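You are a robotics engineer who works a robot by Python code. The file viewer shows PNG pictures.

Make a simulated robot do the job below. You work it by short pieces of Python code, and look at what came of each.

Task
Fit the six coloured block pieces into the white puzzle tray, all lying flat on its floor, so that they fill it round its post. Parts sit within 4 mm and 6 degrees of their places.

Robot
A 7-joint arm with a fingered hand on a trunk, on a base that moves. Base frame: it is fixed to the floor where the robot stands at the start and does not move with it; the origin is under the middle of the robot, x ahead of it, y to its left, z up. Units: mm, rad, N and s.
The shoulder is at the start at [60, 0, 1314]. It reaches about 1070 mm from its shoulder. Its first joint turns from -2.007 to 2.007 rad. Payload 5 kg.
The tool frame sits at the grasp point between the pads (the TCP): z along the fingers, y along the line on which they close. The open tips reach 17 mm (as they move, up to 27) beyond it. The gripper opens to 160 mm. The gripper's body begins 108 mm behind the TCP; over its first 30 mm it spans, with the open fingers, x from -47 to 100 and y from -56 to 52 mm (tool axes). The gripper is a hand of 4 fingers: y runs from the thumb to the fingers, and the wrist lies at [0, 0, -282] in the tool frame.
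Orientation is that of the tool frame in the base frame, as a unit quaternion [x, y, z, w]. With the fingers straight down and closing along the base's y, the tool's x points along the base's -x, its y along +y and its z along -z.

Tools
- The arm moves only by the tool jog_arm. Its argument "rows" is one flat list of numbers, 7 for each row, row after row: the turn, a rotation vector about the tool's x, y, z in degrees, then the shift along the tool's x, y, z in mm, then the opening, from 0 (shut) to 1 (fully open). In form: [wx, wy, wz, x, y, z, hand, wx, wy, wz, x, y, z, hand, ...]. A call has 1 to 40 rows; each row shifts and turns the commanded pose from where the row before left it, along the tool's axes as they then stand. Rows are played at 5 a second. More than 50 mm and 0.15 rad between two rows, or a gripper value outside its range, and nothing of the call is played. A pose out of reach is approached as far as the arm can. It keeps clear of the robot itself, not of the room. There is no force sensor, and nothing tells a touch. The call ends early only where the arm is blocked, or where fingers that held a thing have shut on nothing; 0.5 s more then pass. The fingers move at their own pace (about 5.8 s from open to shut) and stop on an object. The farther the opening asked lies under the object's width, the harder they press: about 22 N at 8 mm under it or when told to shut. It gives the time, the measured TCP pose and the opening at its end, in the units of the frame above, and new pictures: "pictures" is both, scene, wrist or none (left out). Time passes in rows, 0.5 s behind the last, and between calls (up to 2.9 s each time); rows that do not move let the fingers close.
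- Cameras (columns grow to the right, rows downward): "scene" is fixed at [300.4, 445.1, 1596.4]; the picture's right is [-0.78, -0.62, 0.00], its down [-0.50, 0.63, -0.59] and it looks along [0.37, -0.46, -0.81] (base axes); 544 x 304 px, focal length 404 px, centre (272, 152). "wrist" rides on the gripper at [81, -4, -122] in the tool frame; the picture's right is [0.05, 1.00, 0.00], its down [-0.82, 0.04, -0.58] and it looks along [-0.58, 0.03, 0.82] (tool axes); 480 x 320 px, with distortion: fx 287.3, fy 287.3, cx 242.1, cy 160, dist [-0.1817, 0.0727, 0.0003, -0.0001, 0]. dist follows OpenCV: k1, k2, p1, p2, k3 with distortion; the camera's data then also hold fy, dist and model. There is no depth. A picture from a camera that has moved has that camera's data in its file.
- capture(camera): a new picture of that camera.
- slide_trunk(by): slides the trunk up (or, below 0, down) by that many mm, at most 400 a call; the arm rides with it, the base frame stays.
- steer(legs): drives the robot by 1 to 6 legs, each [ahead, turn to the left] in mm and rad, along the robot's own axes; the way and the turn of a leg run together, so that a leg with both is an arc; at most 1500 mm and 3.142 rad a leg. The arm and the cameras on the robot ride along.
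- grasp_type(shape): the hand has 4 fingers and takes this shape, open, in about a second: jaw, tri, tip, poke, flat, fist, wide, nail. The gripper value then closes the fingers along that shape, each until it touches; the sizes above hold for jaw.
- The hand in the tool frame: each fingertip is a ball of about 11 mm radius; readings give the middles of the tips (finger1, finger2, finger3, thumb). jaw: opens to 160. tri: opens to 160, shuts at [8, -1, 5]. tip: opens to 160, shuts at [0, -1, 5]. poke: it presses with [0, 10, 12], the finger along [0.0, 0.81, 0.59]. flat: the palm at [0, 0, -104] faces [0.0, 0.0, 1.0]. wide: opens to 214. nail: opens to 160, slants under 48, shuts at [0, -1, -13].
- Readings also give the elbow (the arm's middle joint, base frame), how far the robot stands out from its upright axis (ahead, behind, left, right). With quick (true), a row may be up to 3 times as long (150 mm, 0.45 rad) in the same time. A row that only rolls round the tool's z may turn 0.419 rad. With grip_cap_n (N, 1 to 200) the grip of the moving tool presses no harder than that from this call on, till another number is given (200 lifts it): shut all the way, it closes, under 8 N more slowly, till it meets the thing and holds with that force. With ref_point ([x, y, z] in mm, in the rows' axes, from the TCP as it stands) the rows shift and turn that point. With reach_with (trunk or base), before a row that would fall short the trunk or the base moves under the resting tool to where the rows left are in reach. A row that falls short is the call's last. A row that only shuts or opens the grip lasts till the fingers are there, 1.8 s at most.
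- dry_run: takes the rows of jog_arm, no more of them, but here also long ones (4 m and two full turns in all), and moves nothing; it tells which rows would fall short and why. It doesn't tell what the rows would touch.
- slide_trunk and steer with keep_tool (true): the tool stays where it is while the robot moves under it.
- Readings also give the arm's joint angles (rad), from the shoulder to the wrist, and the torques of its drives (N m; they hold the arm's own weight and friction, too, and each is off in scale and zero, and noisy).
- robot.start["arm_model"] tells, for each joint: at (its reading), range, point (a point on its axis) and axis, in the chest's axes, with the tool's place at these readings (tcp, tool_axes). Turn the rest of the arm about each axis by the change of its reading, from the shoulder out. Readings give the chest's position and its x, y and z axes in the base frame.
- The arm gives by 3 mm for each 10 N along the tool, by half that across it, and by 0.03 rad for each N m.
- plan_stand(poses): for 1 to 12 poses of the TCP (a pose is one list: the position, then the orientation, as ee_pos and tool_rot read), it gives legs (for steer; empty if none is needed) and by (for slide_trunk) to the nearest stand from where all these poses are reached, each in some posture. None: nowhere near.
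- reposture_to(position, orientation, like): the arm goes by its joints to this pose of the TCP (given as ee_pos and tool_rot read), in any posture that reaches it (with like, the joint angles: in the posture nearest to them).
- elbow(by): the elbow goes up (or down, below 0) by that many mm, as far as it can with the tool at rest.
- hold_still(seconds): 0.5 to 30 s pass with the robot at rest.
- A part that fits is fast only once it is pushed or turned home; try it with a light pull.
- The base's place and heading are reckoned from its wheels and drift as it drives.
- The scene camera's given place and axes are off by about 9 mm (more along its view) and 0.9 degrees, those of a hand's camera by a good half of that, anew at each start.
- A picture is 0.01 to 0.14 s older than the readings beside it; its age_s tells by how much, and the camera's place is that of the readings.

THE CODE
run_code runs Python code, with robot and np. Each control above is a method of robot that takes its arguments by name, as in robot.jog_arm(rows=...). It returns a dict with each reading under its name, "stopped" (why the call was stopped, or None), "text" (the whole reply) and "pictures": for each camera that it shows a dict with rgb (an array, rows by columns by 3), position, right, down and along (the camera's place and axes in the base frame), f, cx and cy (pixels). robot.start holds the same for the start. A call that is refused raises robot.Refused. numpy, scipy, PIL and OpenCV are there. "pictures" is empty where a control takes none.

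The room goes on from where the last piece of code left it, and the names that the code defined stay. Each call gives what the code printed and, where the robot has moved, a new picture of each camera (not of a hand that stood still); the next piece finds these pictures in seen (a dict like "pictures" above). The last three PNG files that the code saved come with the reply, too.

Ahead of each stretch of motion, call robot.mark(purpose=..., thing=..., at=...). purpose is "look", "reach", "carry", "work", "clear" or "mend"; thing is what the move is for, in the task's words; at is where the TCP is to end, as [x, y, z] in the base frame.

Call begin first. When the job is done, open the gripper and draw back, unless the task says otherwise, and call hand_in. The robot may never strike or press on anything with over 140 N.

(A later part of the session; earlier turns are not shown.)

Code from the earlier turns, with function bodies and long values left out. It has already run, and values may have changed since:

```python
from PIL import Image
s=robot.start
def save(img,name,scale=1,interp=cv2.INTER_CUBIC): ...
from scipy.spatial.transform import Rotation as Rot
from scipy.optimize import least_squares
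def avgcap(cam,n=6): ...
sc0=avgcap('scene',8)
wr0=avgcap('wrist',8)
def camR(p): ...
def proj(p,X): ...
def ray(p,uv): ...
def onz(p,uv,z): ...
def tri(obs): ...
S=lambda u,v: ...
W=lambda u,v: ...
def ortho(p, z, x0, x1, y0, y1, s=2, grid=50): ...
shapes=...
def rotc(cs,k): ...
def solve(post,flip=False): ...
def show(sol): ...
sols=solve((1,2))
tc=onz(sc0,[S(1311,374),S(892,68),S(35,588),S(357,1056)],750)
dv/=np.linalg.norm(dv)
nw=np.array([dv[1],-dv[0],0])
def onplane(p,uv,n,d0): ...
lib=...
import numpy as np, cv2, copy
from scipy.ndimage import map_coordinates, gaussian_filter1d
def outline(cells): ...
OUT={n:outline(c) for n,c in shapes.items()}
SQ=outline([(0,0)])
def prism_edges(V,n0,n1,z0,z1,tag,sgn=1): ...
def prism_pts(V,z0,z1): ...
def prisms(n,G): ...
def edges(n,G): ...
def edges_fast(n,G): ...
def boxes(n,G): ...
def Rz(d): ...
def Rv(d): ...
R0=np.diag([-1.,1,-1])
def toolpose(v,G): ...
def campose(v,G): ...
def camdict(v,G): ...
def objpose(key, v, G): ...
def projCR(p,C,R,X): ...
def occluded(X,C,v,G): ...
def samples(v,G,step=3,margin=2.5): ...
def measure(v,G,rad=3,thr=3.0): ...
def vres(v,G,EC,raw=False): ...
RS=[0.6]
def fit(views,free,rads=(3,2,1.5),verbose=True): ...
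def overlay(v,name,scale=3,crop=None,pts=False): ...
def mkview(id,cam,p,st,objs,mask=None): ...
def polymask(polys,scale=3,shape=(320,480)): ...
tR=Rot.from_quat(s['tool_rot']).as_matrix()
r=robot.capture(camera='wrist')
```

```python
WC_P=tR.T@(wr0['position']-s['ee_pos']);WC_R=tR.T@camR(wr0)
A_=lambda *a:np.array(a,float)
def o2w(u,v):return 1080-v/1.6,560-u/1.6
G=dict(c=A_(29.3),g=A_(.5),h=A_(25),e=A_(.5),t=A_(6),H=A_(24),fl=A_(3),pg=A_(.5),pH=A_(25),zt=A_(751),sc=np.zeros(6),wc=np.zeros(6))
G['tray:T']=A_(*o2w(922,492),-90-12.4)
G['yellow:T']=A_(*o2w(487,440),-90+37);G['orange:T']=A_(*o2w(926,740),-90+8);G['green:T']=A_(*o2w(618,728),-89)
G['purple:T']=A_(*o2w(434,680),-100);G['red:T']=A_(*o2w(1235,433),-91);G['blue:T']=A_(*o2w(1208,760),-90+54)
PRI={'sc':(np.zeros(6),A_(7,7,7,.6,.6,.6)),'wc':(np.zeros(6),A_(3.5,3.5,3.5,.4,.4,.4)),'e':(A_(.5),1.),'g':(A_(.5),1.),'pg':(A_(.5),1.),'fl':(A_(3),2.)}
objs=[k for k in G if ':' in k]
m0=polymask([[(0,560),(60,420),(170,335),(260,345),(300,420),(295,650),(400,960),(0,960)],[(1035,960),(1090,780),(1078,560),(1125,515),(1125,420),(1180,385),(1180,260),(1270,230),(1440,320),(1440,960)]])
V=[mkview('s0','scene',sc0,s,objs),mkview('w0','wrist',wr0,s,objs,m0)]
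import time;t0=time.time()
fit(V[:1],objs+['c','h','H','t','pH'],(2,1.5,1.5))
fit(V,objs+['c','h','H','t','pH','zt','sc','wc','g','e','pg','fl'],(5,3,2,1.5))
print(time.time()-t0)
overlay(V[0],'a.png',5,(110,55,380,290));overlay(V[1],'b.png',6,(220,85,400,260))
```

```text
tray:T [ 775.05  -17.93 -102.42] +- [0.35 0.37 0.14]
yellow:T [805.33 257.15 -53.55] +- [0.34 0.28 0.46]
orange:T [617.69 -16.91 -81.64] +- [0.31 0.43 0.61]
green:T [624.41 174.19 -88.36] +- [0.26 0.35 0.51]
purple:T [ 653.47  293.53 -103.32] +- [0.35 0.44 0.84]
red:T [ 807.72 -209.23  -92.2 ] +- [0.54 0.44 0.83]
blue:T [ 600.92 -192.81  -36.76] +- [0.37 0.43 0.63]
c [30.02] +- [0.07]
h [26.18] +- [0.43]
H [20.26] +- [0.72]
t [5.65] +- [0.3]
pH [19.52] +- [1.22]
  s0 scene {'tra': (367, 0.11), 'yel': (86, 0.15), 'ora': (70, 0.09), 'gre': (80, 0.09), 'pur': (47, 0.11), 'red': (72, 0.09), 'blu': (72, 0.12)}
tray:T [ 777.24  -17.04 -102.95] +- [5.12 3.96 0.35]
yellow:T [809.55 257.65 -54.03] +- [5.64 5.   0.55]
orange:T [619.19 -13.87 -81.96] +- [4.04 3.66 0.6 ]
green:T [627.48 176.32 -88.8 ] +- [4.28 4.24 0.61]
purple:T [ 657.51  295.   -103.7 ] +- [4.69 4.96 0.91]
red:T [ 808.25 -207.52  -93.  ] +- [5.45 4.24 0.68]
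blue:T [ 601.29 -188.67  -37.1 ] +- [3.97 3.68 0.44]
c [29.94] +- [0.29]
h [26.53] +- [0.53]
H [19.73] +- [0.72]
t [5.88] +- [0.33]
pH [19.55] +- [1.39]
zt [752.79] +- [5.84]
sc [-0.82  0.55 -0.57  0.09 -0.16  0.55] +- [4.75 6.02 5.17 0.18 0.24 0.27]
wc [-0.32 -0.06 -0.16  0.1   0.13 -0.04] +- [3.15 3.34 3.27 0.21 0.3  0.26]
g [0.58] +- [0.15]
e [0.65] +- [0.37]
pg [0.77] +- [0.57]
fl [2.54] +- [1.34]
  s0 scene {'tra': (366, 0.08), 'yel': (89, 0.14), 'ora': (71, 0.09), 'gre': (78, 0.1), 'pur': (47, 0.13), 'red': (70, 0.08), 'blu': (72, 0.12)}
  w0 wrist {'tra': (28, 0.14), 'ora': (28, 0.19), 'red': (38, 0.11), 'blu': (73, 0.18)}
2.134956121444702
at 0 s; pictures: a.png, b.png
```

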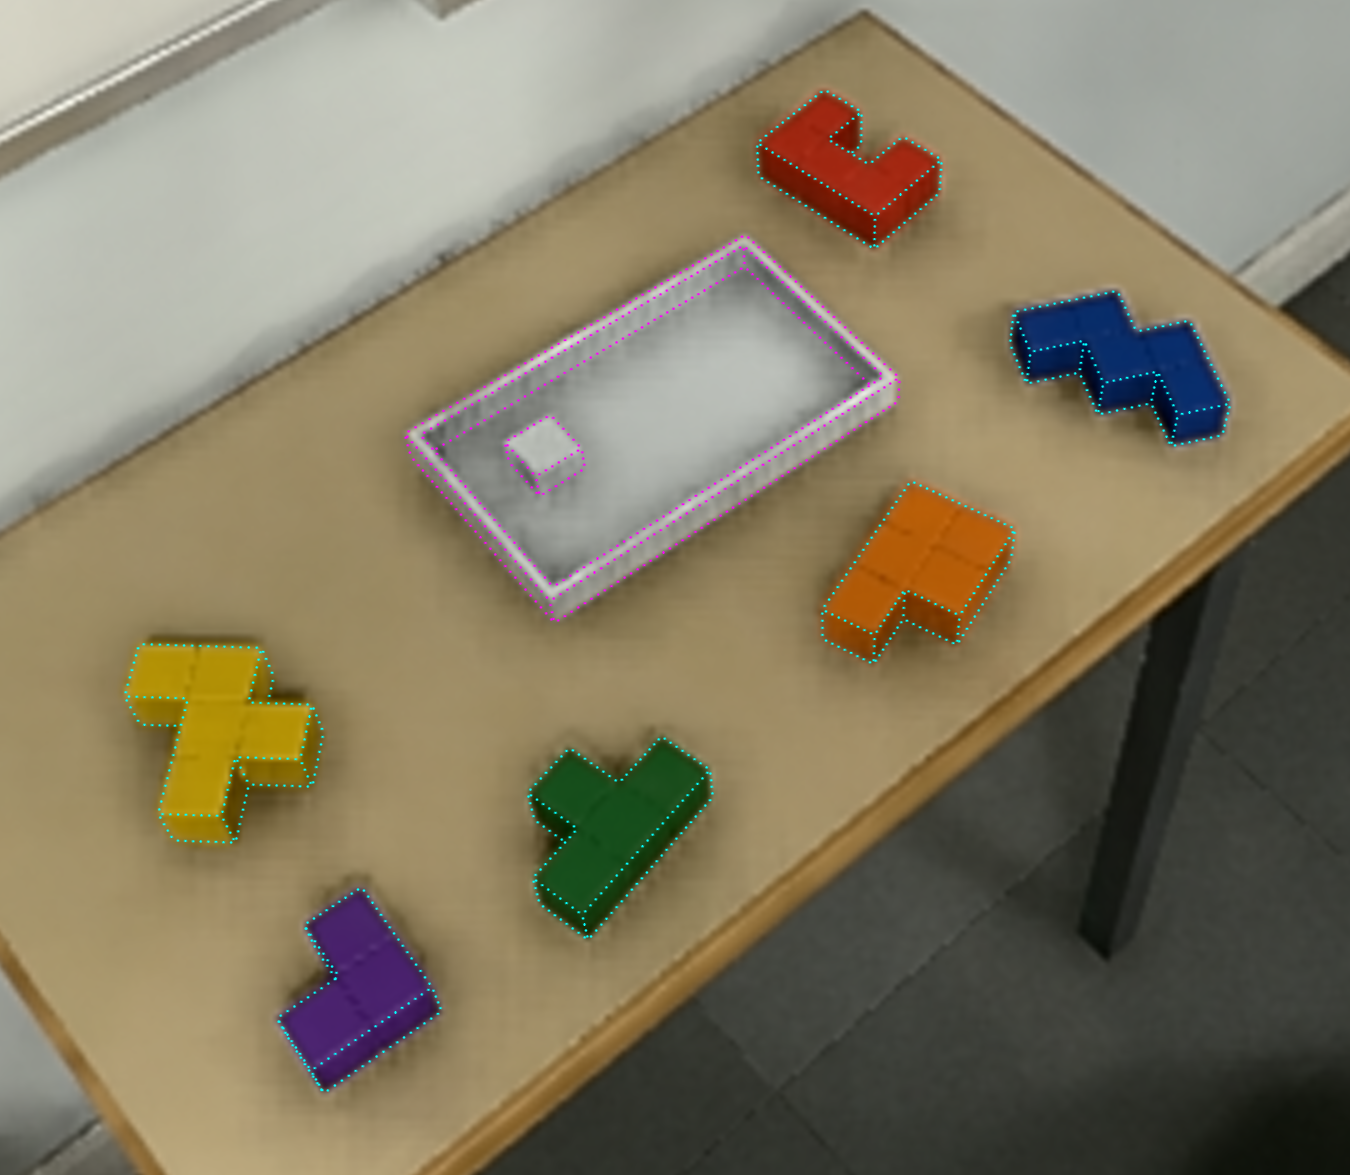

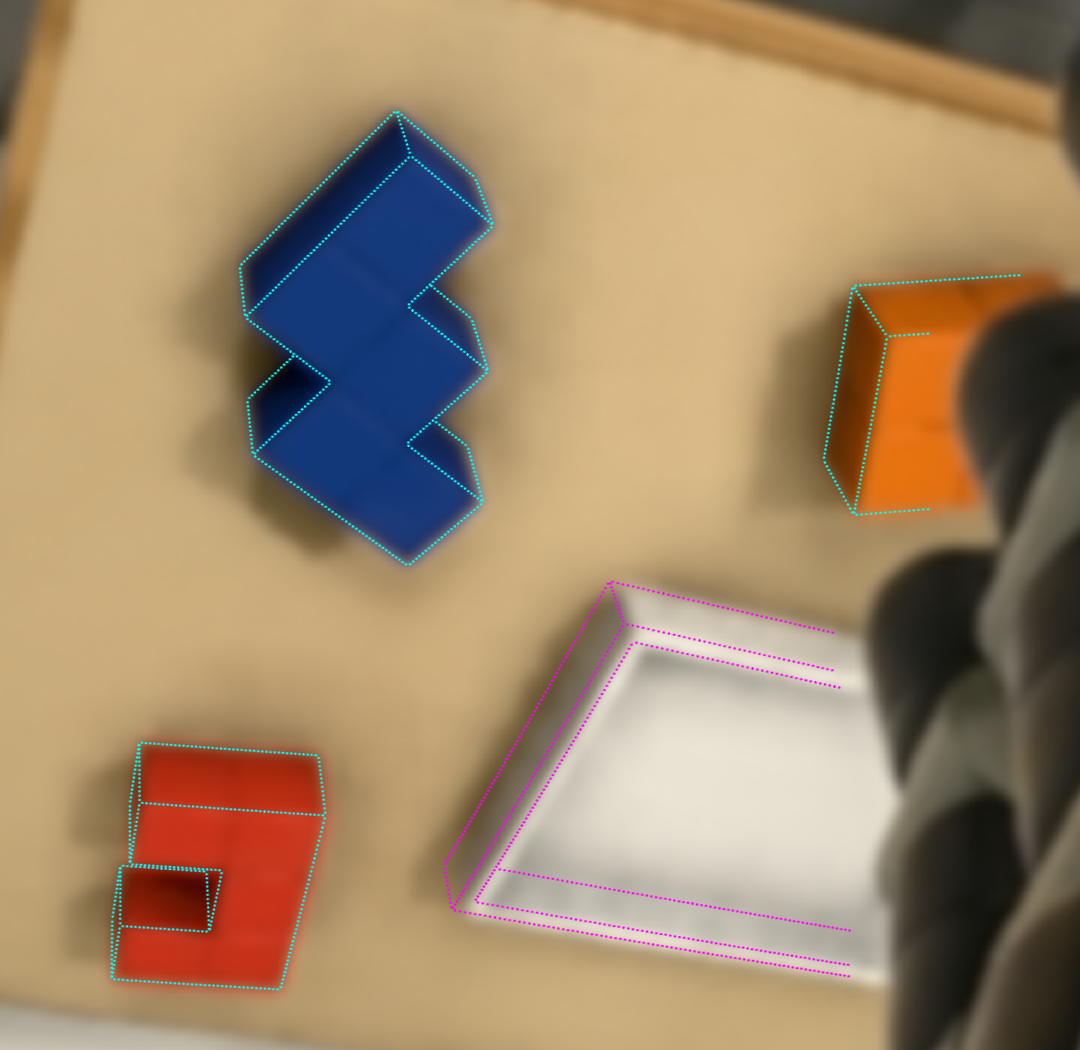

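```python
sol=sols[0]
def RT(psi): return Rz(psi)@R0
def quat(psi): return list(Rot.from_matrix(RT(psi)).as_quat())
TRAY='tray:T'
def tray2w(ab):
    q=G[TRAY];return q[:2]+Rz(q[2])[:2,:2]@((np.array(ab)-[3,1.5])*G['c'][0])
# pinch centre in tray cells, tool yaw at the place relative to the tray's (a to the right) and width in cells
plan={'red':((1,3),-90,1),'orange':((1.0,.5),90,2),'purple':((5.5,.22),0,2),'blue':((5.5,1.97),0,2),'yellow':((3,1),-90,3),'green':((4,2.5),90,2)}
def pickpose(n):
    ab,dp,w=plan[n];oa,ob,k,_=sol[n][1];q=G[n+':T']
    loc=Rz(-90*k)[:2,:2]@((np.array(ab)-[oa,ob])*G['c'][0])
    psi=(q[2]-90*k+90+dp+200)%360-200
    return q[:2]+Rz(q[2])[:2,:2]@loc,psi
poses=[]
for n in plan:
    p,ps=pickpose(n);q=tray2w(plan[n][0]);ps2=G[TRAY][2]+90+plan[n][1]
    print(n,p,round(ps),q,round(ps2));poses+=[[*p,780]+quat(ps),[*q,790]+quat(ps2)]
print(robot.plan_stand(poses=[[float(x) for x in p] for p in poses])['text'])
for z in (200,300,400): print(z,np.linalg.norm(onz(sc0,[(320+440/4,1112/4),(320+200/4,1212/4),(320+720/4,1212/4)],z)[:,:2],axis=1),onz(sc0,[(320+440/4,1112/4),(320+200/4,1212/4),(320+720/4,1212/4)],z)[:,:2].tolist())
am=s['arm_model']
def fk(q):
    p=np.array(am['tcp'],float);R=np.array(am['tool_axes']).T
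    for i in range(6,-1,-1):
        Q=Rot.from_rotvec(np.array(am['axis'][i])*(q[i]-am['at'][i])).as_matrix();o=np.array(am['point'][i])
        p=o+Q@(p-o);R=Q@R
    return p,R
def ik(p,psi,chest):
    def f(q):
        a,R=fk(q);return np.r_[(a+chest-p)/100,Rot.from_matrix(R.T@RT(0)).as_rotvec(),q[2]*.01]
    r=least_squares(f,am['at']);q=r.x;q[6]-=np.radians(psi);return q,round(r.cost,5)
for n in plan:
    p,ps=pickpose(n);q=tray2w(plan[n][0]);ps2=G[TRAY][2]+90+plan[n][1]
    print(n,*ik(np.r_[p,780],ps,A_(130,0,1314)),*ik(np.r_[q,790],ps2,A_(130,0,1314)))
```

```text
red [ 808.25 -207.52] -3 [834.43  31.26] -103
orange [604.37 -15.96] -82 [761.48  48.04] 77
purple [667.45 307.99] -14 [723.11 -81.4 ] -13
blue [ 612.69 -198.42] 53 [774.17 -93.15] -13
yellow [809.55 257.65] 36 [762.65 -13.68] -103
green [642.44 176.63] -89 [799.71 -52.93] 77
legs: [[225.0, 0.0]]
by: 0.0
200 [322.94 298.25 347.02] [[169.98304313511417, -274.58345024987784], [289.965054670758, -69.79673509728832], [-51.68761334838615, -343.14688576323067]]
300 [286.19 292.57 287.92] [[179.32255594411487, -223.04496197646927], [290.7123294723365, -32.92358019201134], [-26.473662234923893, -286.69838348857934]]
400 [254.97 291.49 230.25] [[188.66206875311556, -171.5064737030607], [291.4596042739149, 3.94957471326569], [-1.2597111214617485, -230.249881213928]]
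red [ 0.32  1.37  0.    1.14 -0.19  0.74 -2.03] 0.0 [-0.05  1.33 -0.    1.2  -0.19  0.72  0.09] 0.0
orange [ 0.04  1.1  -0.    2.01 -3.13 -0.04  2.97] 0.0 [-0.08  1.21 -0.    1.51 -0.12  0.49 -2.96] 0.0
purple [-0.57  1.23 -0.    1.51 -0.12  0.47 -0.88] 0.0 [ 0.15  1.17  0.    1.63 -0.1   0.39 -1.6 ] 0.0
blue [ 0.44  1.13 -0.    1.86 -0.05  0.18 -2.98] 0.0 [ 0.16  1.23  0.    1.44 -0.14  0.54 -1.64] 0.0
yellow [-0.39  1.41 -0.    1.04 -0.21  0.81 -2.02] 0.0 [ 0.02  1.21  0.    1.51 -0.12  0.49  0.08] 0.0
green [-0.37  1.14 -0.    1.8  -0.06  0.23  0.29] 0.0 [ 0.09  1.27  0.    1.35 -0.16  0.61 -3.16] 0.0
at 0 s; pictures: scene, wrist
```

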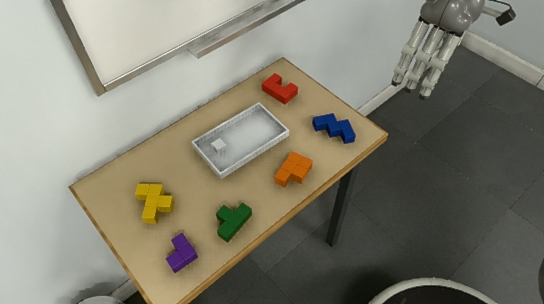

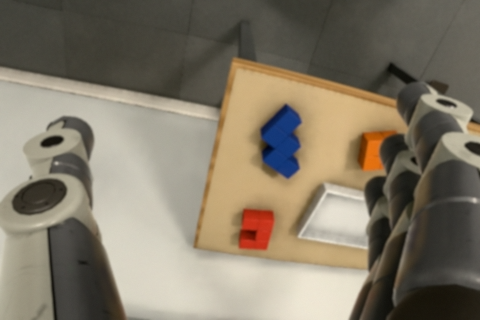

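```python
def ik(p,psi,chest,q3=0,hd=0):
    def f(q):
        a,R=fk(q);return np.r_[(Rz(hd)@a+chest-p)/100,Rot.from_matrix((Rz(hd)@R).T@RT(0)).as_rotvec(),(q[2]-q3)*.01]
    r=least_squares(f,[0,1,0,1.5,0,.7,-1.6]);q=r.x;q[6]-=np.radians(psi);return q
for q3 in (-.25,0,.17):
  print(q3)
  for n in plan:
    p,ps=pickpose(n);q=tray2w(plan[n][0]);ps2=G[TRAY][2]+90+plan[n][1]
    print(n,ik(np.r_[p,780],ps,A_(170,0,1150),q3),ik(np.r_[q,790],ps2,A_(170,0,1150),q3))
print(robot.dry_run(rows=[0,0,-80,-150,270,100,1])['text'])
print(robot.dry_run(rows=[0,0,-100,-150,270,100,1])['text'])
print(onz(sc0,[S(1085,825)],0),onz(wr0,[W(735,65),W(1170,200)],0))
```

```text
-0.25
red [ 0.17  0.97 -0.25  1.52  0.11  0.81 -2.3 ] [-0.23  0.93 -0.25  1.56  0.11  0.8  -0.15]
orange [-0.19  0.65 -0.25  2.32  0.59  0.28 -0.87] [-0.29  0.81 -0.25  1.83  0.19  0.63 -3.27]
purple [-0.81  0.84 -0.25  1.82  0.21  0.62 -1.17] [-0.05  0.76 -0.25  1.94  0.24  0.56 -1.96]
blue [ 0.25  0.7  -0.25  2.15  0.4   0.4  -3.51] [-0.03  0.84 -0.25  1.76  0.17  0.68 -1.95]
yellow [-0.58  1.   -0.25  1.43  0.09  0.87 -2.21] [-0.18  0.81 -0.25  1.83  0.19  0.63 -0.24]
green [-0.63  0.72 -0.25  2.1   0.36  0.43 -0.13] [-0.1   0.87 -0.25  1.69  0.14  0.72 -3.44]
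0
red [ 0.34  0.95  0.    1.52 -0.2   0.79 -2.07] [-0.05  0.91  0.    1.56 -0.2   0.78  0.08]
orange [ 0.04  0.63  0.    2.32 -0.06  0.23 -0.24] [-0.09  0.79  0.    1.83 -0.15  0.6  -2.98]
purple [-0.61  0.82  0.    1.82 -0.15  0.59 -0.87] [ 0.16  0.75  0.    1.94 -0.13  0.53 -1.64]
blue [ 0.48  0.68 -0.    2.15 -0.09  0.35 -3.06] [ 0.17  0.82 -0.    1.76 -0.17  0.65 -1.68]
yellow [-0.42  0.99 -0.    1.43 -0.22  0.84 -2.  ] [ 0.03  0.79 -0.    1.83 -0.15  0.6   0.05]
green [-0.4   0.7  -0.    2.1  -0.1   0.39  0.28] [ 0.09  0.86 -0.    1.69 -0.18  0.7  -3.19]
0.17
red [ 0.46  0.96  0.17  1.52 -0.43  0.8  -1.92] [ 0.07  0.92  0.17  1.56 -0.42  0.79  0.22]
orange [ 0.2   0.64  0.17  2.32 -0.55  0.25  0.2 ] [ 0.05  0.8   0.17  1.83 -0.4   0.62 -2.79]
purple [-0.48  0.83  0.17  1.82 -0.41  0.6  -0.67] [ 0.31  0.75  0.17  1.94 -0.4   0.54 -1.43]
blue [ 0.63  0.69  0.17  2.15 -0.44  0.37 -2.76] [ 0.3   0.83  0.17  1.76 -0.4   0.66 -1.5 ]
yellow [-0.3   1.    0.17  1.43 -0.44  0.85 -1.86] [ 0.16  0.8   0.17  1.83 -0.4   0.62  0.23]
green [-0.25  0.71  0.17  2.1  -0.43  0.41  0.56] [ 0.22  0.86  0.17  1.69 -0.41  0.71 -3.02]
every row is in reach
fingertips at the last pose, as now bent (base frame): [[504.0, -13.0, 922.0], [509.0, 17.0, 922.0], [514.0, 46.0, 922.0], [688.0, -15.0, 925.0]]
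every row is in reach
fingertips at the last pose, as now bent (base frame): [[514.0, -44.0, 922.0], [509.0, -15.0, 922.0], [504.0, 15.0, 922.0], [688.0, 17.0, 925.0]]
[[ 533.72 -243.57    0.  ]] [[ 537.68 -253.66    0.  ]
 [ 664.55  365.11    0.  ]]
at 0 s; pictures: scene, wrist
```

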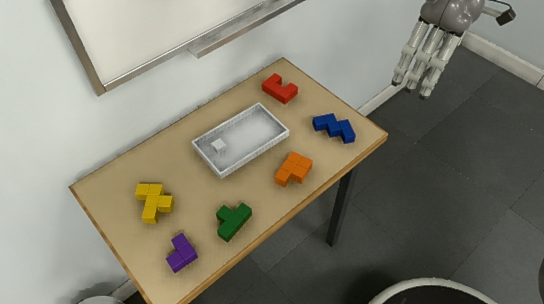

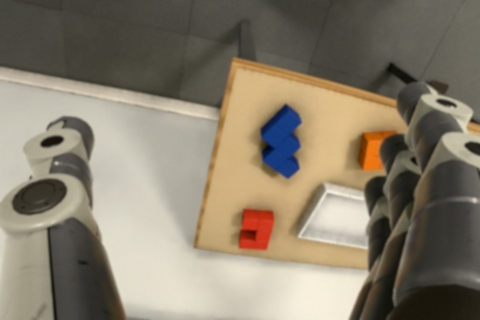

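```python
robot.mark(purpose='reach',thing='red block piece',at=[808,-208,780])
st=robot.steer(legs=[[160,0]])
print(st['text'])
wr1=avgcap('wrist',6);sc1=avgcap('scene',2)
def camintool(p,st):
    tR=Rot.from_quat(st['tool_rot']).as_matrix()
    return tR.T@(p['position']-st['ee_pos']),np.degrees(Rot.from_matrix(WC_R.T@tR.T@camR(p)).as_rotvec())
print(camintool(wr1,st))
save(wr1['rgb'],'w.png',3)
```

```text
time_s: 1.7
ee_pos: [606.7, -272.6, 1028.4]
tool_rot: [0.003, 1.0, -0.001, 0.0]
opening: 160.0
shape: jaw
fingertips: [[30.0, 90.6, 6.8], [0.0, 89.1, 6.6], [-29.8, 90.2, 6.8], [-0.3, -92.3, 3.9]]
joint angles: [0.752, 0.546, 0.169, 2.053, -0.332, 0.644, -2.201]
joint torques: [-1.78, -23.32, 0.99, -9.25, -0.31, 0.21, -0.24]
elbow: [393.2, -154.7, 1626.1]
trunk travel left (down, up): [-923.0, 67.0]
robot x, y, heading: [157.7, 2.2, -0.009]
stands out: [513.0, 302.0, 345.0, 377.0]
chest position: [161.9, 0.8, 1314.4]
chest axes: [[1.0, -0.0056, -0.0006], [0.0056, 1.0, 0.0001], [0.0006, -0.0001, 1.0]]
wrist noise 1.959902480839399
scene noise 1.1027205666141655
(array([  80.09,   -1.93, -123.2 ]), array([-0.09,  0.24,  0.02]))
at 2 s; pictures: scene, wrist, w.png
```

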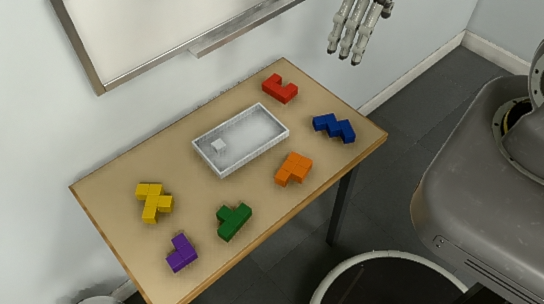

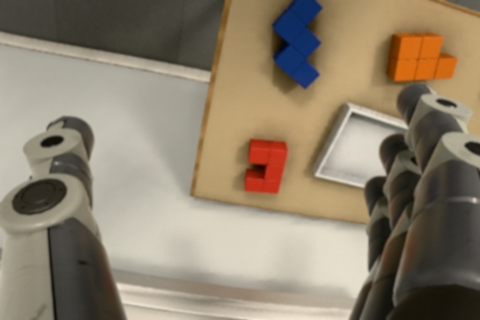

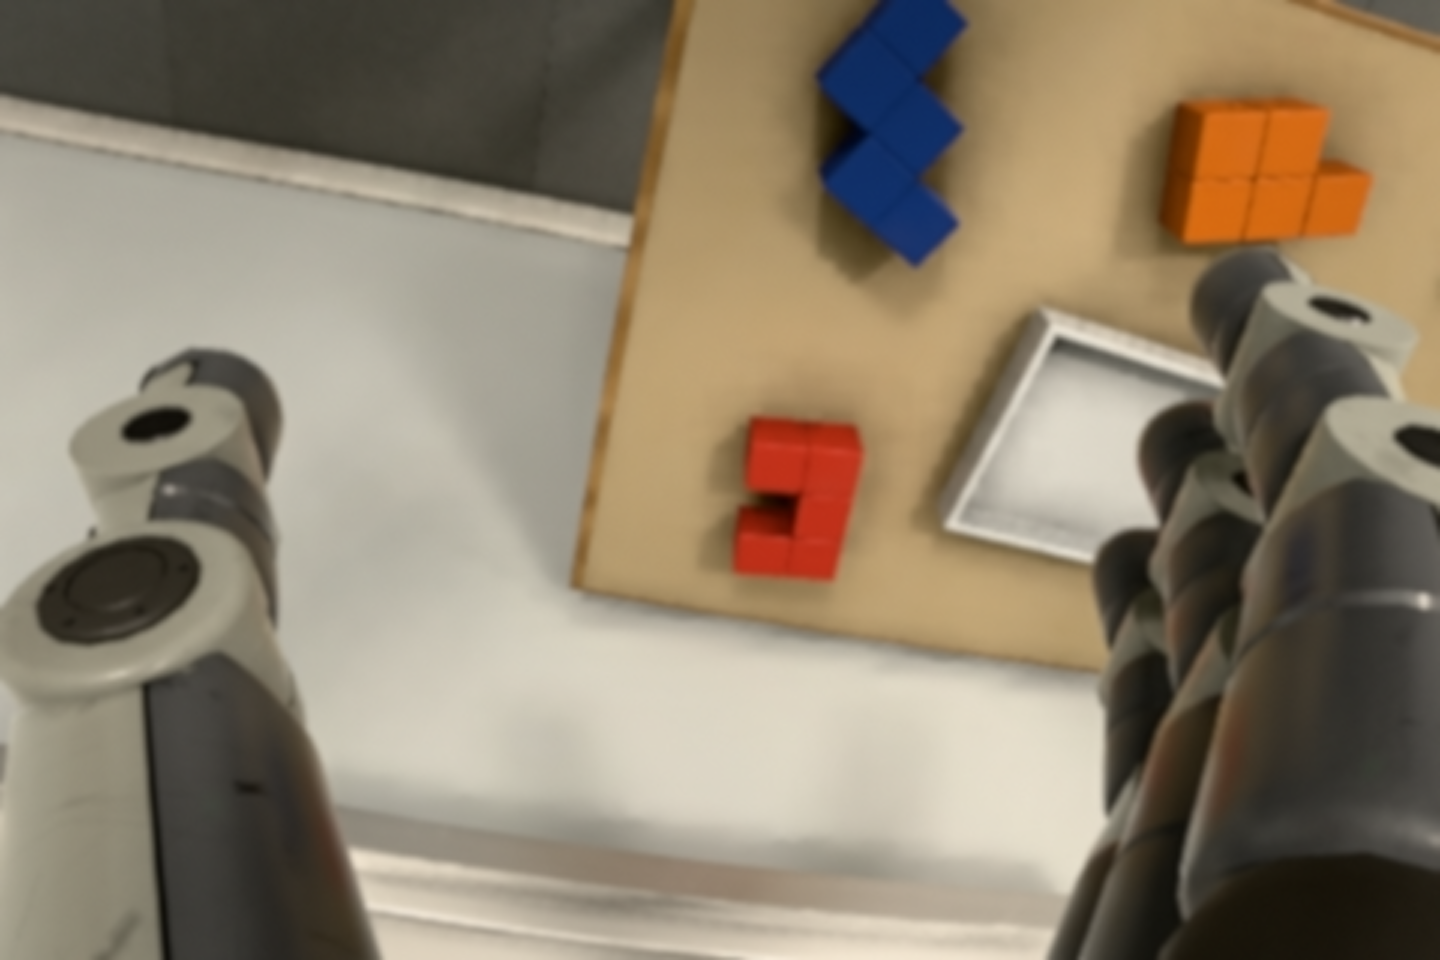

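```python
V.append(mkview('w1','wrist',wr1,st,objs,m0))
WC_P=A_(81,-4,-122)
def usecam(v):
    v['ee']=(v['tp'].copy(),v['tR'].copy()) if 'ee' not in v else v['ee']
    v['tR']=v['R']@WC_R.T;v['tp']=v['p']['position']-v['tR']@WC_P
for v in V[1:]: usecam(v);G['v_'+v['id']]=np.zeros(6);PRI['v_'+v['id']]=(np.zeros(6),A_(1,1,1,.15,.15,.15))
PRI['v_w0']=(np.zeros(6),A_(3,4,1,.15,.15,.4))
PRI['c']=(A_(30),.03)
DIM=['c','h','H','t','pH','zt','sc','wc','g','e','pg','fl']
fit(V,objs+DIM+['v_w0','v_w1'],(5,3,2,1.5))
cs_=camdict(V[0],G);cw=camdict(V[2],G)
def line_tri(a,b):
    n1=np.cross(*ray(cs_,a));n2=np.cross(*ray(cw,b));d=np.cross(n1,n2);d/=np.linalg.norm(d)
    X=np.linalg.solve(np.array([n1,n2,[0,1,0]]),[n1@cs_['position'],n2@cw['position'],-220]);return X,d,X@nw
B6=lambda u,v:(60+u/6,v/6)
print('ledge bottom',line_tri([B6(830,352),B6(1475,0)],[W(340,805),W(1060,895)]))
print('ledge top',line_tri([B6(824,320),B6(1412,0)],[W(355,848),W(1055,928)]))
print('table edge',line_tri([S(35,588),S(892,68)],[W(572,588),W(1100,675)]))
```

```text
tray:T [ 780.87  -15.91 -102.93] +- [3.54 3.62 0.35]
yellow:T [812.85 260.12 -53.99] +- [4.1  3.81 0.54]
orange:T [622.2  -12.52 -81.94] +- [3.37 3.38 0.44]
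green:T [630.18 178.35 -88.74] +- [3.65 3.46 0.61]
purple:T [ 660.23  297.6  -103.61] +- [3.99 3.61 0.89]
red:T [ 812.25 -206.91  -92.94] +- [3.56 3.71 0.51]
blue:T [ 604.26 -188.32  -37.18] +- [3.32 3.33 0.38]
c [30.] +- [0.03]
h [26.7] +- [0.39]
H [19.45] +- [0.68]
t [5.87] +- [0.3]
pH [19.27] +- [1.37]
zt [751.5] +- [3.71]
sc [ 0.05  3.72  1.03  0.13 -0.2   0.51] +- [4.58 4.13 4.11 0.15 0.22 0.26]
wc [-0.12 -0.85  0.24  0.02  0.17 -0.08] +- [3.15 3.11 3.18 0.19 0.26 0.26]
g [0.46] +- [0.11]
e [0.98] +- [0.32]
pg [0.76] +- [0.57]
fl [2.25] +- [1.32]
v_w0 [1.83 0.11 0.3  0.06 0.01 0.03] +- [1.3  1.53 0.87 0.13 0.12 0.17]
v_w1 [-0.19 -0.08 -0.32 -0.05 -0.    0.02] +- [0.95 0.97 0.86 0.13 0.13 0.14]
  s0 scene {'tra': (367, 0.1), 'yel': (89, 0.16), 'ora': (71, 0.09), 'gre': (78, 0.12), 'pur': (47, 0.09), 'red': (70, 0.09), 'blu': (72, 0.14)}
  w0 wrist {'tra': (33, 0.29), 'ora': (28, 0.19), 'red': (38, 0.13), 'blu': (73, 0.2)}
  w1 wrist {'tra': (25, 0.29), 'ora': (61, 0.26), 'red': (58, 0.11), 'blu': (64, 0.22)}
ledge bottom (array([ 880.96, -220.  ,  950.04]), array([0.17, 0.99, 0.01]), np.float64(905.1095379421114))
ledge top (array([ 879.48, -220.  ,  968.5 ]), array([0.16, 0.99, 0.01]), np.float64(903.6503172153559))
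table edge (array([ 912.09, -220.  ,  760.35]), array([0.06, 0.99, 0.13]), np.float64(935.8179147884445))
at 2 s; pictures: none, as the robot has not moved
```

```python
st=robot.slide_trunk(by=-130)
print(st['text'])
def look(id,objs,mask=None,n=4):
    p=avgcap('wrist',n);v=mkview(id,'wrist',p,st,objs,mask);usecam(v)
    G['v_'+id]=np.zeros(6);PRI['v_'+id]=(np.zeros(6),A_(1,1,1,.15,.15,.15));V.append(v)
    a,R=fk(st['joint angles'])
    print('tcp by cam',v['tp'],np.degrees(Rot.from_matrix(v['tR']@R0).as_euler('zyx'))[::-1],'ee',st['ee_pos'],'fk',a,np.degrees(Rot.from_matrix(R@R0).as_euler('zyx'))[::-1])
    return v
v=look('w2',objs,m0)
fit(V,objs+DIM+[k for k in G if k.startswith('v_')],(5,3,2,1.5))
overlay(v,'w.png')
```

```text
time_s: 3.9
ee_pos: [606.7, -271.4, 900.4]
tool_rot: [0.003, 1.0, -0.001, 0.0]
opening: 160.0
shape: jaw
fingertips: [[30.0, 90.6, 6.8], [0.0, 89.1, 6.6], [-29.8, 90.2, 6.8], [-0.3, -92.3, 3.9]]
joint angles: [0.754, 0.546, 0.171, 2.053, -0.333, 0.644, -2.201]
joint torques: [-2.02, -23.02, 0.78, -8.32, -0.1, 0.19, -0.3]
elbow: [394.1, -157.8, 1494.9]
trunk travel left (down, up): [-793.0, 197.0]
robot x, y, heading: [157.5, 2.3, -0.009]
stands out: [513.0, 302.0, 345.0, 377.0]
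chest position: [160.7, 0.6, 1185.2]
chest axes: [[1.0, -0.0056, -0.0002], [0.0056, 1.0, 0.0002], [0.0002, -0.0002, 1.0]]
wrist noise 3.0800864422826777
tcp by cam [ 606.72 -271.61  901.6 ] [ 0.04 -0.14 -0.35] ee [606.7, -271.4, 900.4] fk [ 447.48 -268.86 -284.71] [ 0.01 -0.03  0.01]
tray:T [ 780.44  -17.2  -103.05] +- [3.35 3.49 0.34]
yellow:T [812.84 258.93 -54.11] +- [3.96 3.66 0.54]
orange:T [621.31 -12.89 -81.96] +- [3.23 3.26 0.43]
green:T [629.9  177.58 -88.89] +- [3.54 3.33 0.6 ]
purple:T [ 660.27  296.61 -103.76] +- [3.88 3.46 0.9 ]
red:T [ 810.66 -207.14  -93.09] +- [3.33 3.55 0.42]
blue:T [ 603.04 -188.36  -37.3 ] +- [3.18 3.2  0.32]
c [30.] +- [0.03]
h [27.03] +- [0.3]
H [18.77] +- [0.58]
t [6.29] +- [0.3]
pH [18.79] +- [1.33]
zt [752.] +- [3.42]
sc [-0.13  1.67  2.03  0.05 -0.21  0.65] +- [4.48 4.01 4.   0.15 0.22 0.26]
wc [-0.01 -0.38  0.5   0.08  0.22 -0.06] +- [3.14 3.09 3.17 0.14 0.24 0.25]
g [0.53] +- [0.08]
e [0.81] +- [0.29]
pg [0.75] +- [0.57]
fl [2.11] +- [1.34]
v_w0 [ 1.24 -0.33  0.55  0.05 -0.05 -0.07] +- [1.02 1.37 0.83 0.13 0.12 0.15]
v_w1 [-0.7  -0.51 -0.18 -0.08 -0.01 -0.03] +- [0.76 0.76 0.75 0.12 0.12 0.11]
v_w2 [ 0.56  0.5  -0.41  0.05  0.07  0.07] +- [0.75 0.76 0.76 0.12 0.11 0.11]
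  s0 scene {'tra': (366, 0.12), 'yel': (89, 0.15), 'ora': (71, 0.11), 'gre': (78, 0.12), 'pur': (47, 0.09), 'red': (71, 0.14), 'blu': (72, 0.15)}
  w0 wrist {'tra': (23, 0.08), 'ora': (28, 0.14), 'red': (38, 0.16), 'blu': (73, 0.24)}
  w1 wrist {'tra': (14, 0.71), 'ora': (61, 0.21), 'red': (58, 0.12), 'blu': (53, 0.18)}
  w2 wrist {'tra': (29, 0.48), 'ora': (18, 0.31), 'red': (66, 0.16), 'blu': (124, 0.11)}
at 4 s; pictures: scene, wrist, w.png
```

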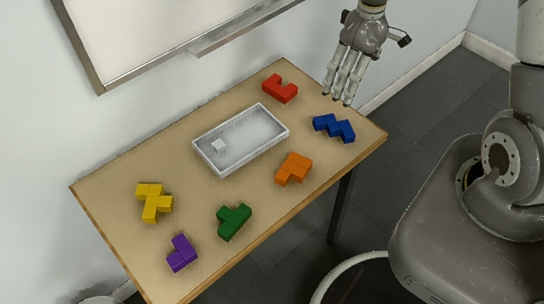

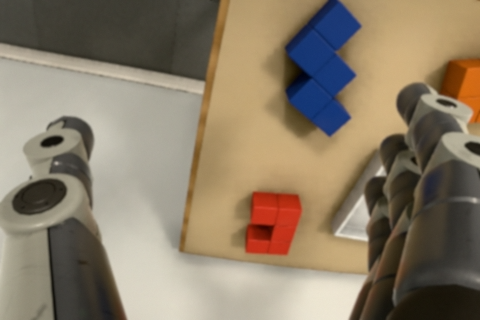

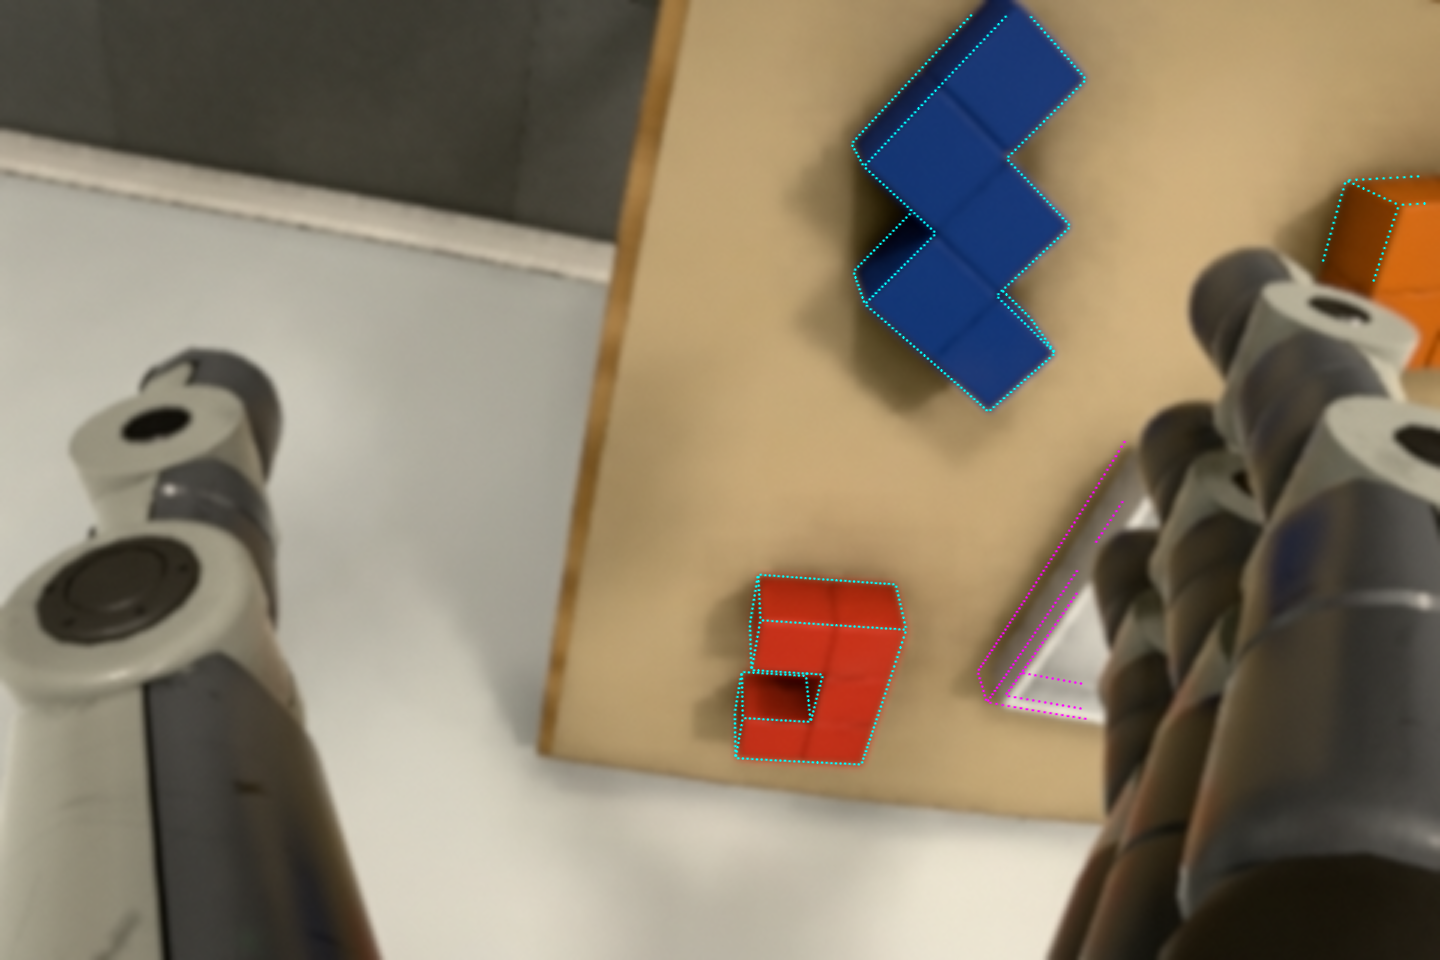

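```python
from scipy.interpolate import PchipInterpolator
def smooth(P,r):
    # polyline with rounded corners, densely sampled
    P=[np.array(p,float) for p in P];out=[P[0]]
    for i in range(1,len(P)-1):
        a,b,c=P[i-1:i+2];la=np.linalg.norm(b-a);lc=np.linalg.norm(c-b)
        ra=min(r,la*(.9 if i==1 else .5));rc=min(r,lc*(.9 if i==len(P)-2 else .5))
        p0=b+(a-b)*ra/la;p2=b+(c-b)*rc/lc
        out+=[(1-t)**2*p0+2*t*(1-t)*b+t*t*p2 for t in np.linspace(0,1,12)]
    out=np.array(out+[P[-1]]);sl=np.r_[0,np.cumsum(np.linalg.norm(np.diff(out,axis=0),axis=1)+1e-9)]
    return lambda u:np.array([np.interp(u*sl[-1],sl,out[:,k]) for k in range(3)]),sl[-1]
ease=lambda t:.5-.5*np.cos(np.pi*np.clip(t,0,1))
def trap(t,a=.2):
    t=np.clip(t,0,1);v=1/(1-a)
    return v*t*t/(2*a) if t<a else (1-v*(1-t)**2/(2*a) if t>1-a else v*(t-a/2))
def torows(p0,Rm0,seq):
    rows=[];p,R=p0,Rm0
    for q,Q,o in seq:
        rows+=list(np.degrees(Rot.from_matrix(R.T@Q).as_rotvec()))+list(R.T@(q-p))+[o/160];p,R=q,Q
    return [float(x) for x in rows]
def yawof(R,near=0): 
    M=R@R0;return (np.degrees(np.arctan2(M[1,0]-M[0,1],M[0,0]+M[1,1]))-near+180)%360-180+near
def path(p0,Rm0,way,psi1,n,op,turn=(0,1),r=25,R1=None,near=-30):
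    f,L=smooth([p0]+list(way),r);psi0=yawof(Rm0,near)
    e0=Rot.from_matrix(RT(psi0).T@Rm0).as_rotvec();e1=np.zeros(3) if R1 is None else Rot.from_matrix(RT(psi1).T@R1).as_rotvec();seq=[]
    for i in range(1,n+1):
        t=i/n;u=trap((t-turn[0])/(turn[1]-turn[0]))
        seq.append((f(ease(t)),RT(psi0+(psi1-psi0)*u)@Rot.from_rotvec(e0*(1-u)+e1*u).as_matrix(),op(t) if callable(op) else op))
    rows=torows(p0,Rm0,seq);a=np.array(rows).reshape(-1,7)
    print('rows',n,'max turn',np.linalg.norm(a[:,:3],axis=1).max().round(1),'max step',np.linalg.norm(a[:,3:6],axis=1).max().round(1))
    return rows,seq
def brief(st): print({k:st[k] for k in('stopped','time_s','ee_pos','opening','fingertips','joint angles','joint torques','chest position')})
p0,Rm0=toolpose(V[-1],G);pk,ps=pickpose('red');ztop=G['zt'][0]+G['h'][0]
rows,seq=path(p0,Rm0,[[pk[0]-25,pk[1]-6,ztop+65],[*pk,ztop+36]],ps,20,46,r=60)
print(robot.dry_run(rows=rows)['text'])
robot.mark(purpose='reach',thing='red block piece',at=[float(pk[0]),float(pk[1]),float(ztop)])
st=robot.jog_arm(rows=rows);print(st['text']);print(seq[-1][0],ps)
v=look('w3',objs,None)
overlay(v,'w.png')
```

```text
rows 20 max turn 0.2 max step 18.2
every row is in reach
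fingertips at the last pose, as now bent (base frame): [[785.0, -116.0, 806.0], [815.0, -118.0, 806.0], [845.0, -120.0, 806.0], [805.0, -300.0, 809.0]]
time_s: 8.1
ee_pos: [809.0, -206.7, 812.6]
tool_rot: [0.026, 1.0, 0.001, -0.003]
opening: 46.5
shape: jaw
fingertips: [[31.0, 33.3, 5.5], [-0.9, 32.7, 6.1], [-29.8, 32.1, 5.9], [-0.3, -36.3, 4.2]]
joint angles: [0.428, 0.977, 0.141, 1.471, -0.394, 0.824, -1.951]
joint torques: [-1.72, -32.77, 1.43, -10.15, -0.13, 0.12, -0.26]
elbow: [534.0, -138.4, 1368.9]
joints allow a turn about the tool's z of: [6.109, -1.396]
trunk travel left (down, up): [-793.0, 197.0]
robot x, y, heading: [157.5, 2.3, -0.009]
stands out: [712.0, 302.0, 345.0, 345.0]
chest position: [160.6, 0.7, 1185.1]
chest axes: [[1.0, -0.0055, -0.0001], [0.0055, 1.0, 0.0001], [0.0001, -0.0001, 1.0]]
[ 810.66 -207.14  815.03] -3.090061951754933
wrist noise 2.0269877095549815
tcp by cam [ 809.76 -206.14  813.51] [ 0.1   0.07 -2.93] ee [809.0, -206.7, 812.6] fk [ 650.42 -203.19 -371.43] [ 0.08  0.09 -2.7 ]
at 8 s; pictures: scene, wrist, w.png
```

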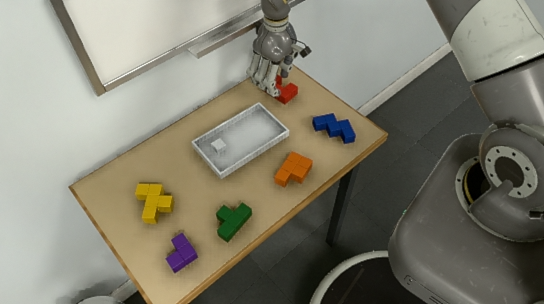

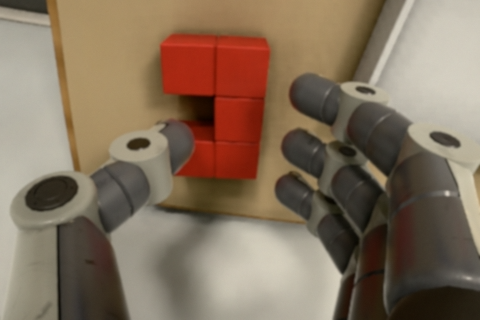

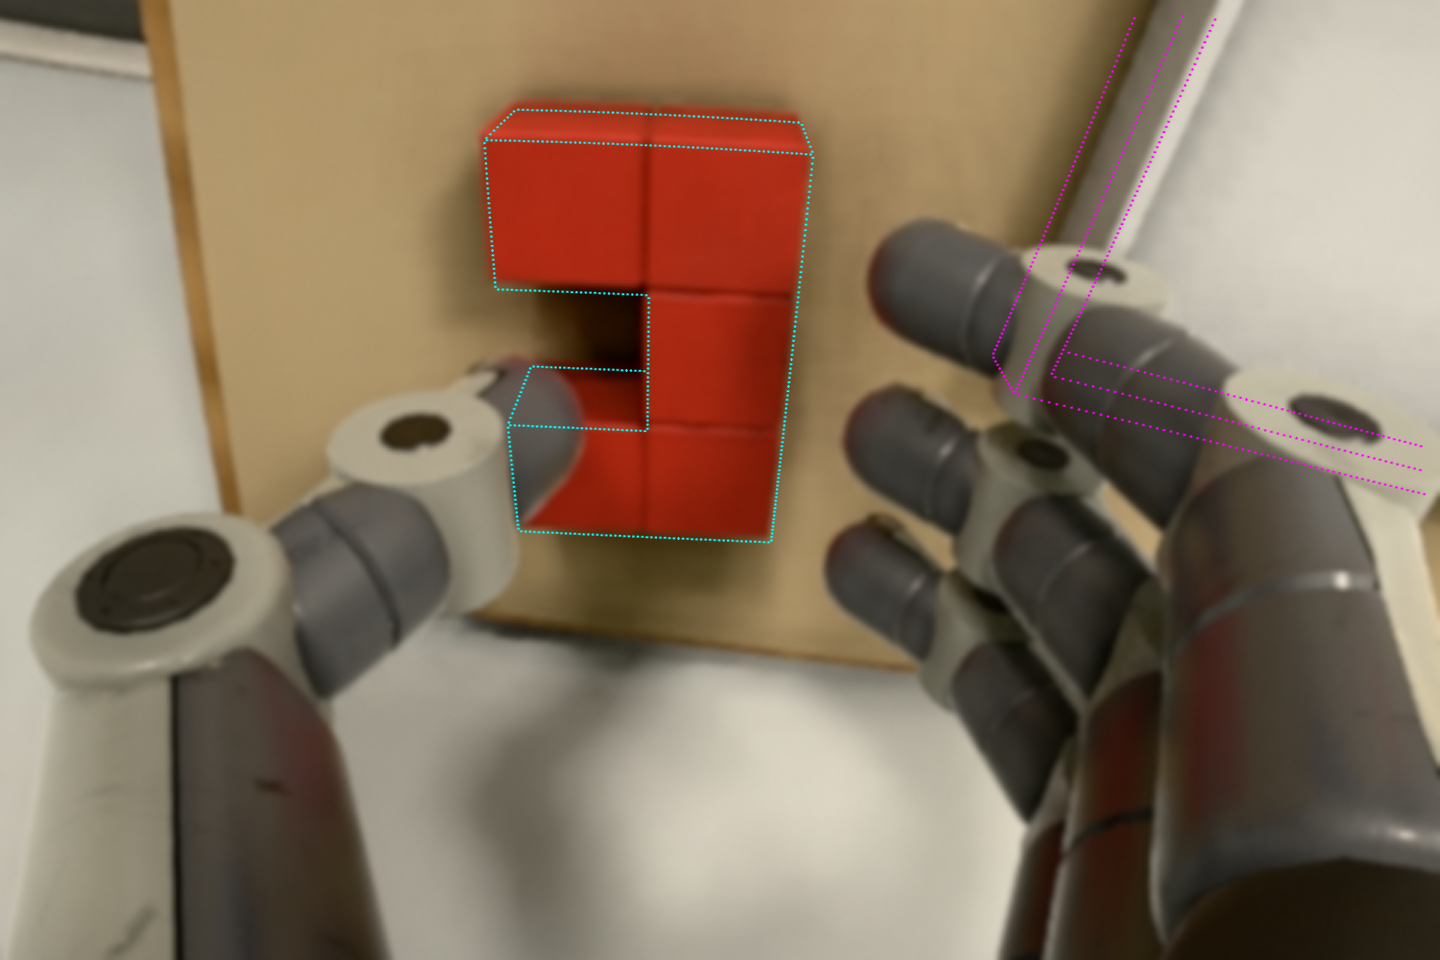

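```python
m46=polymask([[(0,960),(15,600),(90,510),(250,505),(315,470),(325,410),(400,378),(500,340),(570,360),(600,420),(580,490),(535,545),(520,600),(450,635),(345,710),(410,960)],[(980,960),(1010,820),(905,690),(810,590),(830,520),(880,500),(828,440),(860,380),(900,365),(850,280),(890,210),(960,205),(1030,235),(1130,232),(1190,310),(1240,355),(1440,380),(1440,960)]])
V[-1]['mask']=m46
def ballpts(v,i,a0,a1,rad=4,r=11):
    C,Rc=campose(v,G);tp,tR=toolpose(v,G);X=tp+tR@np.array(v['st']['fingertips'][i]);d=X-C;D=np.linalg.norm(d);d/=D
    e1=Rc[:,0]-d*(Rc[:,0]@d);e1/=np.linalg.norm(e1);e2=-np.cross(d,e1)
    an=np.radians(np.linspace(a0,a1,12));dirs=np.cos(an)[:,None]*e1+np.sin(an)[:,None]*e2
    uv=projCR(v['p'],C,Rc,X+dirs*r);nr=projCR(v['p'],C,Rc,X+dirs*(r+1))-uv;nr/=np.linalg.norm(nr,axis=1)[:,None]
    ss=np.arange(-rad-2,rad+2.01,.1);Q=uv[:,None]+nr[:,None]*ss[None,:,None]-.5
    prof=cv2.remap(v['p']['rgb'].astype(np.float32),Q[...,0].astype(np.float32),Q[...,1].astype(np.float32),cv2.INTER_CUBIC)
    gr=np.linalg.norm(gaussian_filter1d(prof,6,axis=1,order=1,mode='nearest'),axis=2)*(np.abs(ss)<=rad)
    off=ss[gr.argmax(1)];q=uv+nr*off[:,None];print(v['id'],i,off)
    return (np.array(v['st']['fingertips'][i]),ray(v['p'],q)@v['R'],q,v['id'])
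BALLS=[ballpts(V[-1],0,90,230),ballpts(V[-1],1,100,230),ballpts(V[-1],2,110,220),ballpts(V[-1],3,-20,75),
       ballpts(V[1],0,90,200),ballpts(V[3],1,100,170),ballpts(V[3],3,0,80)]
G['br']=A_(11);PRI['br']=(A_(11),.7)
def ballres():
    d=G['wc'];C=WC_P+d[:3];R=WC_R@Rv(d[3:]);o=[]
    for X,rs,_,_ in BALLS:
        o.append(np.linalg.norm(np.cross(rs@R.T,X-C),axis=1)-G['br'][0])
    return np.concatenate(o)
lib=lib.replace("for k in free])\n    def f(x)","for k in free]+[ballres()/.9])\n    def f(x)");exec(lib)
DIM+=['br']
G['H']=A_(22);G['t']=A_(5);G['pH']=A_(22);G['fl']=A_(4)
VK=lambda:[k for k in G if k.startswith('v_')]
fit(V,objs+DIM+VK(),(6,4,3,2,1.5))
print(ballres().reshape(len(BALLS),-1))
overlay(V[-1],'w.png',pts=True)
```

```text
w3 0 [-1.4  0.2  1.5  2.   2.7  3.   2.9  2.8  1.9  1.3 -0.  -1. ]
w3 1 [ 3.   2.7  2.9  2.7  2.3  1.6  1.  -0.1 -1.1 -2.4 -3.3 -3.9]
w3 2 [ 0.3  0.7  0.7  0.8  0.6  0.2 -0.1 -0.6 -1.  -1.4 -1.9 -2.3]
w3 3 [1.1 1.8 2.1 1.5 1.7 3.1 3.7 4.  4.  4.  4.  4. ]
w0 0 [2.7 2.3 3.6 3.9 2.9 3.1 3.  2.  1.7 1.3 1.  0.4]
w2 1 [ 0.8  0.8  0.7  0.8  0.8  0.7  0.8  0.6  0.4 -0.1 -0.6 -1.2]
w2 3 [1.2 1.6 1.8 2.2 2.7 3.4 3.9 4.  4.  4.  4.  4. ]
tray:T [ 777.53  -14.77 -103.07] +- [1.01 0.9  0.21]
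yellow:T [811.25 259.1  -53.99] +- [1.71 1.37 0.48]
orange:T [620.52 -14.05 -81.97] +- [0.89 0.87 0.35]
green:T [628.82 177.27 -88.8 ] +- [1.33 1.21 0.55]
purple:T [ 658.98  296.59 -103.68] +- [1.66 1.43 0.86]
red:T [ 809.85 -207.93  -93.22] +- [0.82 0.77 0.2 ]
blue:T [ 602.57 -189.46  -37.23] +- [0.68 0.67 0.2 ]
c [29.99] +- [0.03]
h [26.78] +- [0.26]
H [21.79] +- [0.31]
t [4.72] +- [0.16]
pH [22.15] +- [1.35]
zt [753.19] +- [1.]
sc [ 2.59  2.77  5.06 -0.06 -0.01  0.45] +- [3.25 3.06 2.88 0.14 0.19 0.16]
wc [-1.13 -0.52 -1.23  0.32  0.13 -0.15] +- [0.41 0.48 0.55 0.12 0.16 0.12]
g [0.45] +- [0.05]
e [0.39] +- [0.32]
pg [0.69] +- [0.58]
fl [3.88] +- [1.36]
br [11.26] +- [0.18]
v_w0 [ 1.08 -0.45  0.93  0.02 -0.1  -0.02] +- [0.94 1.2  0.82 0.12 0.11 0.13]
v_w1 [-0.71 -0.58 -0.08 -0.08 -0.01  0.01] +- [0.71 0.71 0.71 0.11 0.11 0.1 ]
v_w2 [ 0.01  0.34 -0.27 -0.07  0.04  0.12] +- [0.62 0.64 0.63 0.12 0.11 0.1 ]
v_w3 [ 0.53  0.23 -0.68  0.24  0.07 -0.09] +- [0.72 0.75 0.68 0.13 0.13 0.12]
  s0 scene {'tra': (202, 0.13), 'yel': (89, 0.15), 'ora': (70, 0.08), 'gre': (78, 0.11), 'pur': (47, 0.09), 'red': (72, 0.1), 'blu': (72, 0.14)}
  w0 wrist {'tra': (35, 0.25), 'ora': (27, 0.2), 'red': (38, 0.2), 'blu': (73, 0.19)}
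  w1 wrist {'tra': (45, 0.17), 'ora': (61, 0.23), 'red': (58, 0.18), 'blu': (53, 0.18)}
  w2 wrist {'tra': (34, 0.25), 'ora': (20, 0.62), 'red': (66, 0.13), 'blu': (124, 0.1)}
  w3 wrist {'tra': (65, 0.07), 'red': (183, 0.16)}
[[-1.91 -1.09 -0.36  0.05  0.59  0.97  1.16  1.35  1.14  1.06  0.61  0.26]
 [ 0.27  0.25  0.53  0.64  0.66  0.53  0.46  0.11 -0.2  -0.7  -1.03 -1.23]
 [-1.06 -0.67 -0.49 -0.23 -0.13 -0.15 -0.11 -0.2  -0.24 -0.3  -0.44 -0.55]
 [ 0.27  0.42  0.36 -0.16 -0.24  0.33  0.5   0.55  0.47  0.43  0.42  0.44]
 [ 0.14 -0.05  0.65  0.88  0.44  0.66  0.73  0.37  0.38  0.35  0.37  0.24]
 [-0.84 -0.81 -0.81 -0.69 -0.62 -0.59 -0.44 -0.45 -0.45 -0.61 -0.77 -0.99]
 [-0.45 -0.42 -0.48 -0.4  -0.25  0.04  0.25  0.28  0.28  0.31  0.36  0.44]]
at 8 s; pictures: w.png
```

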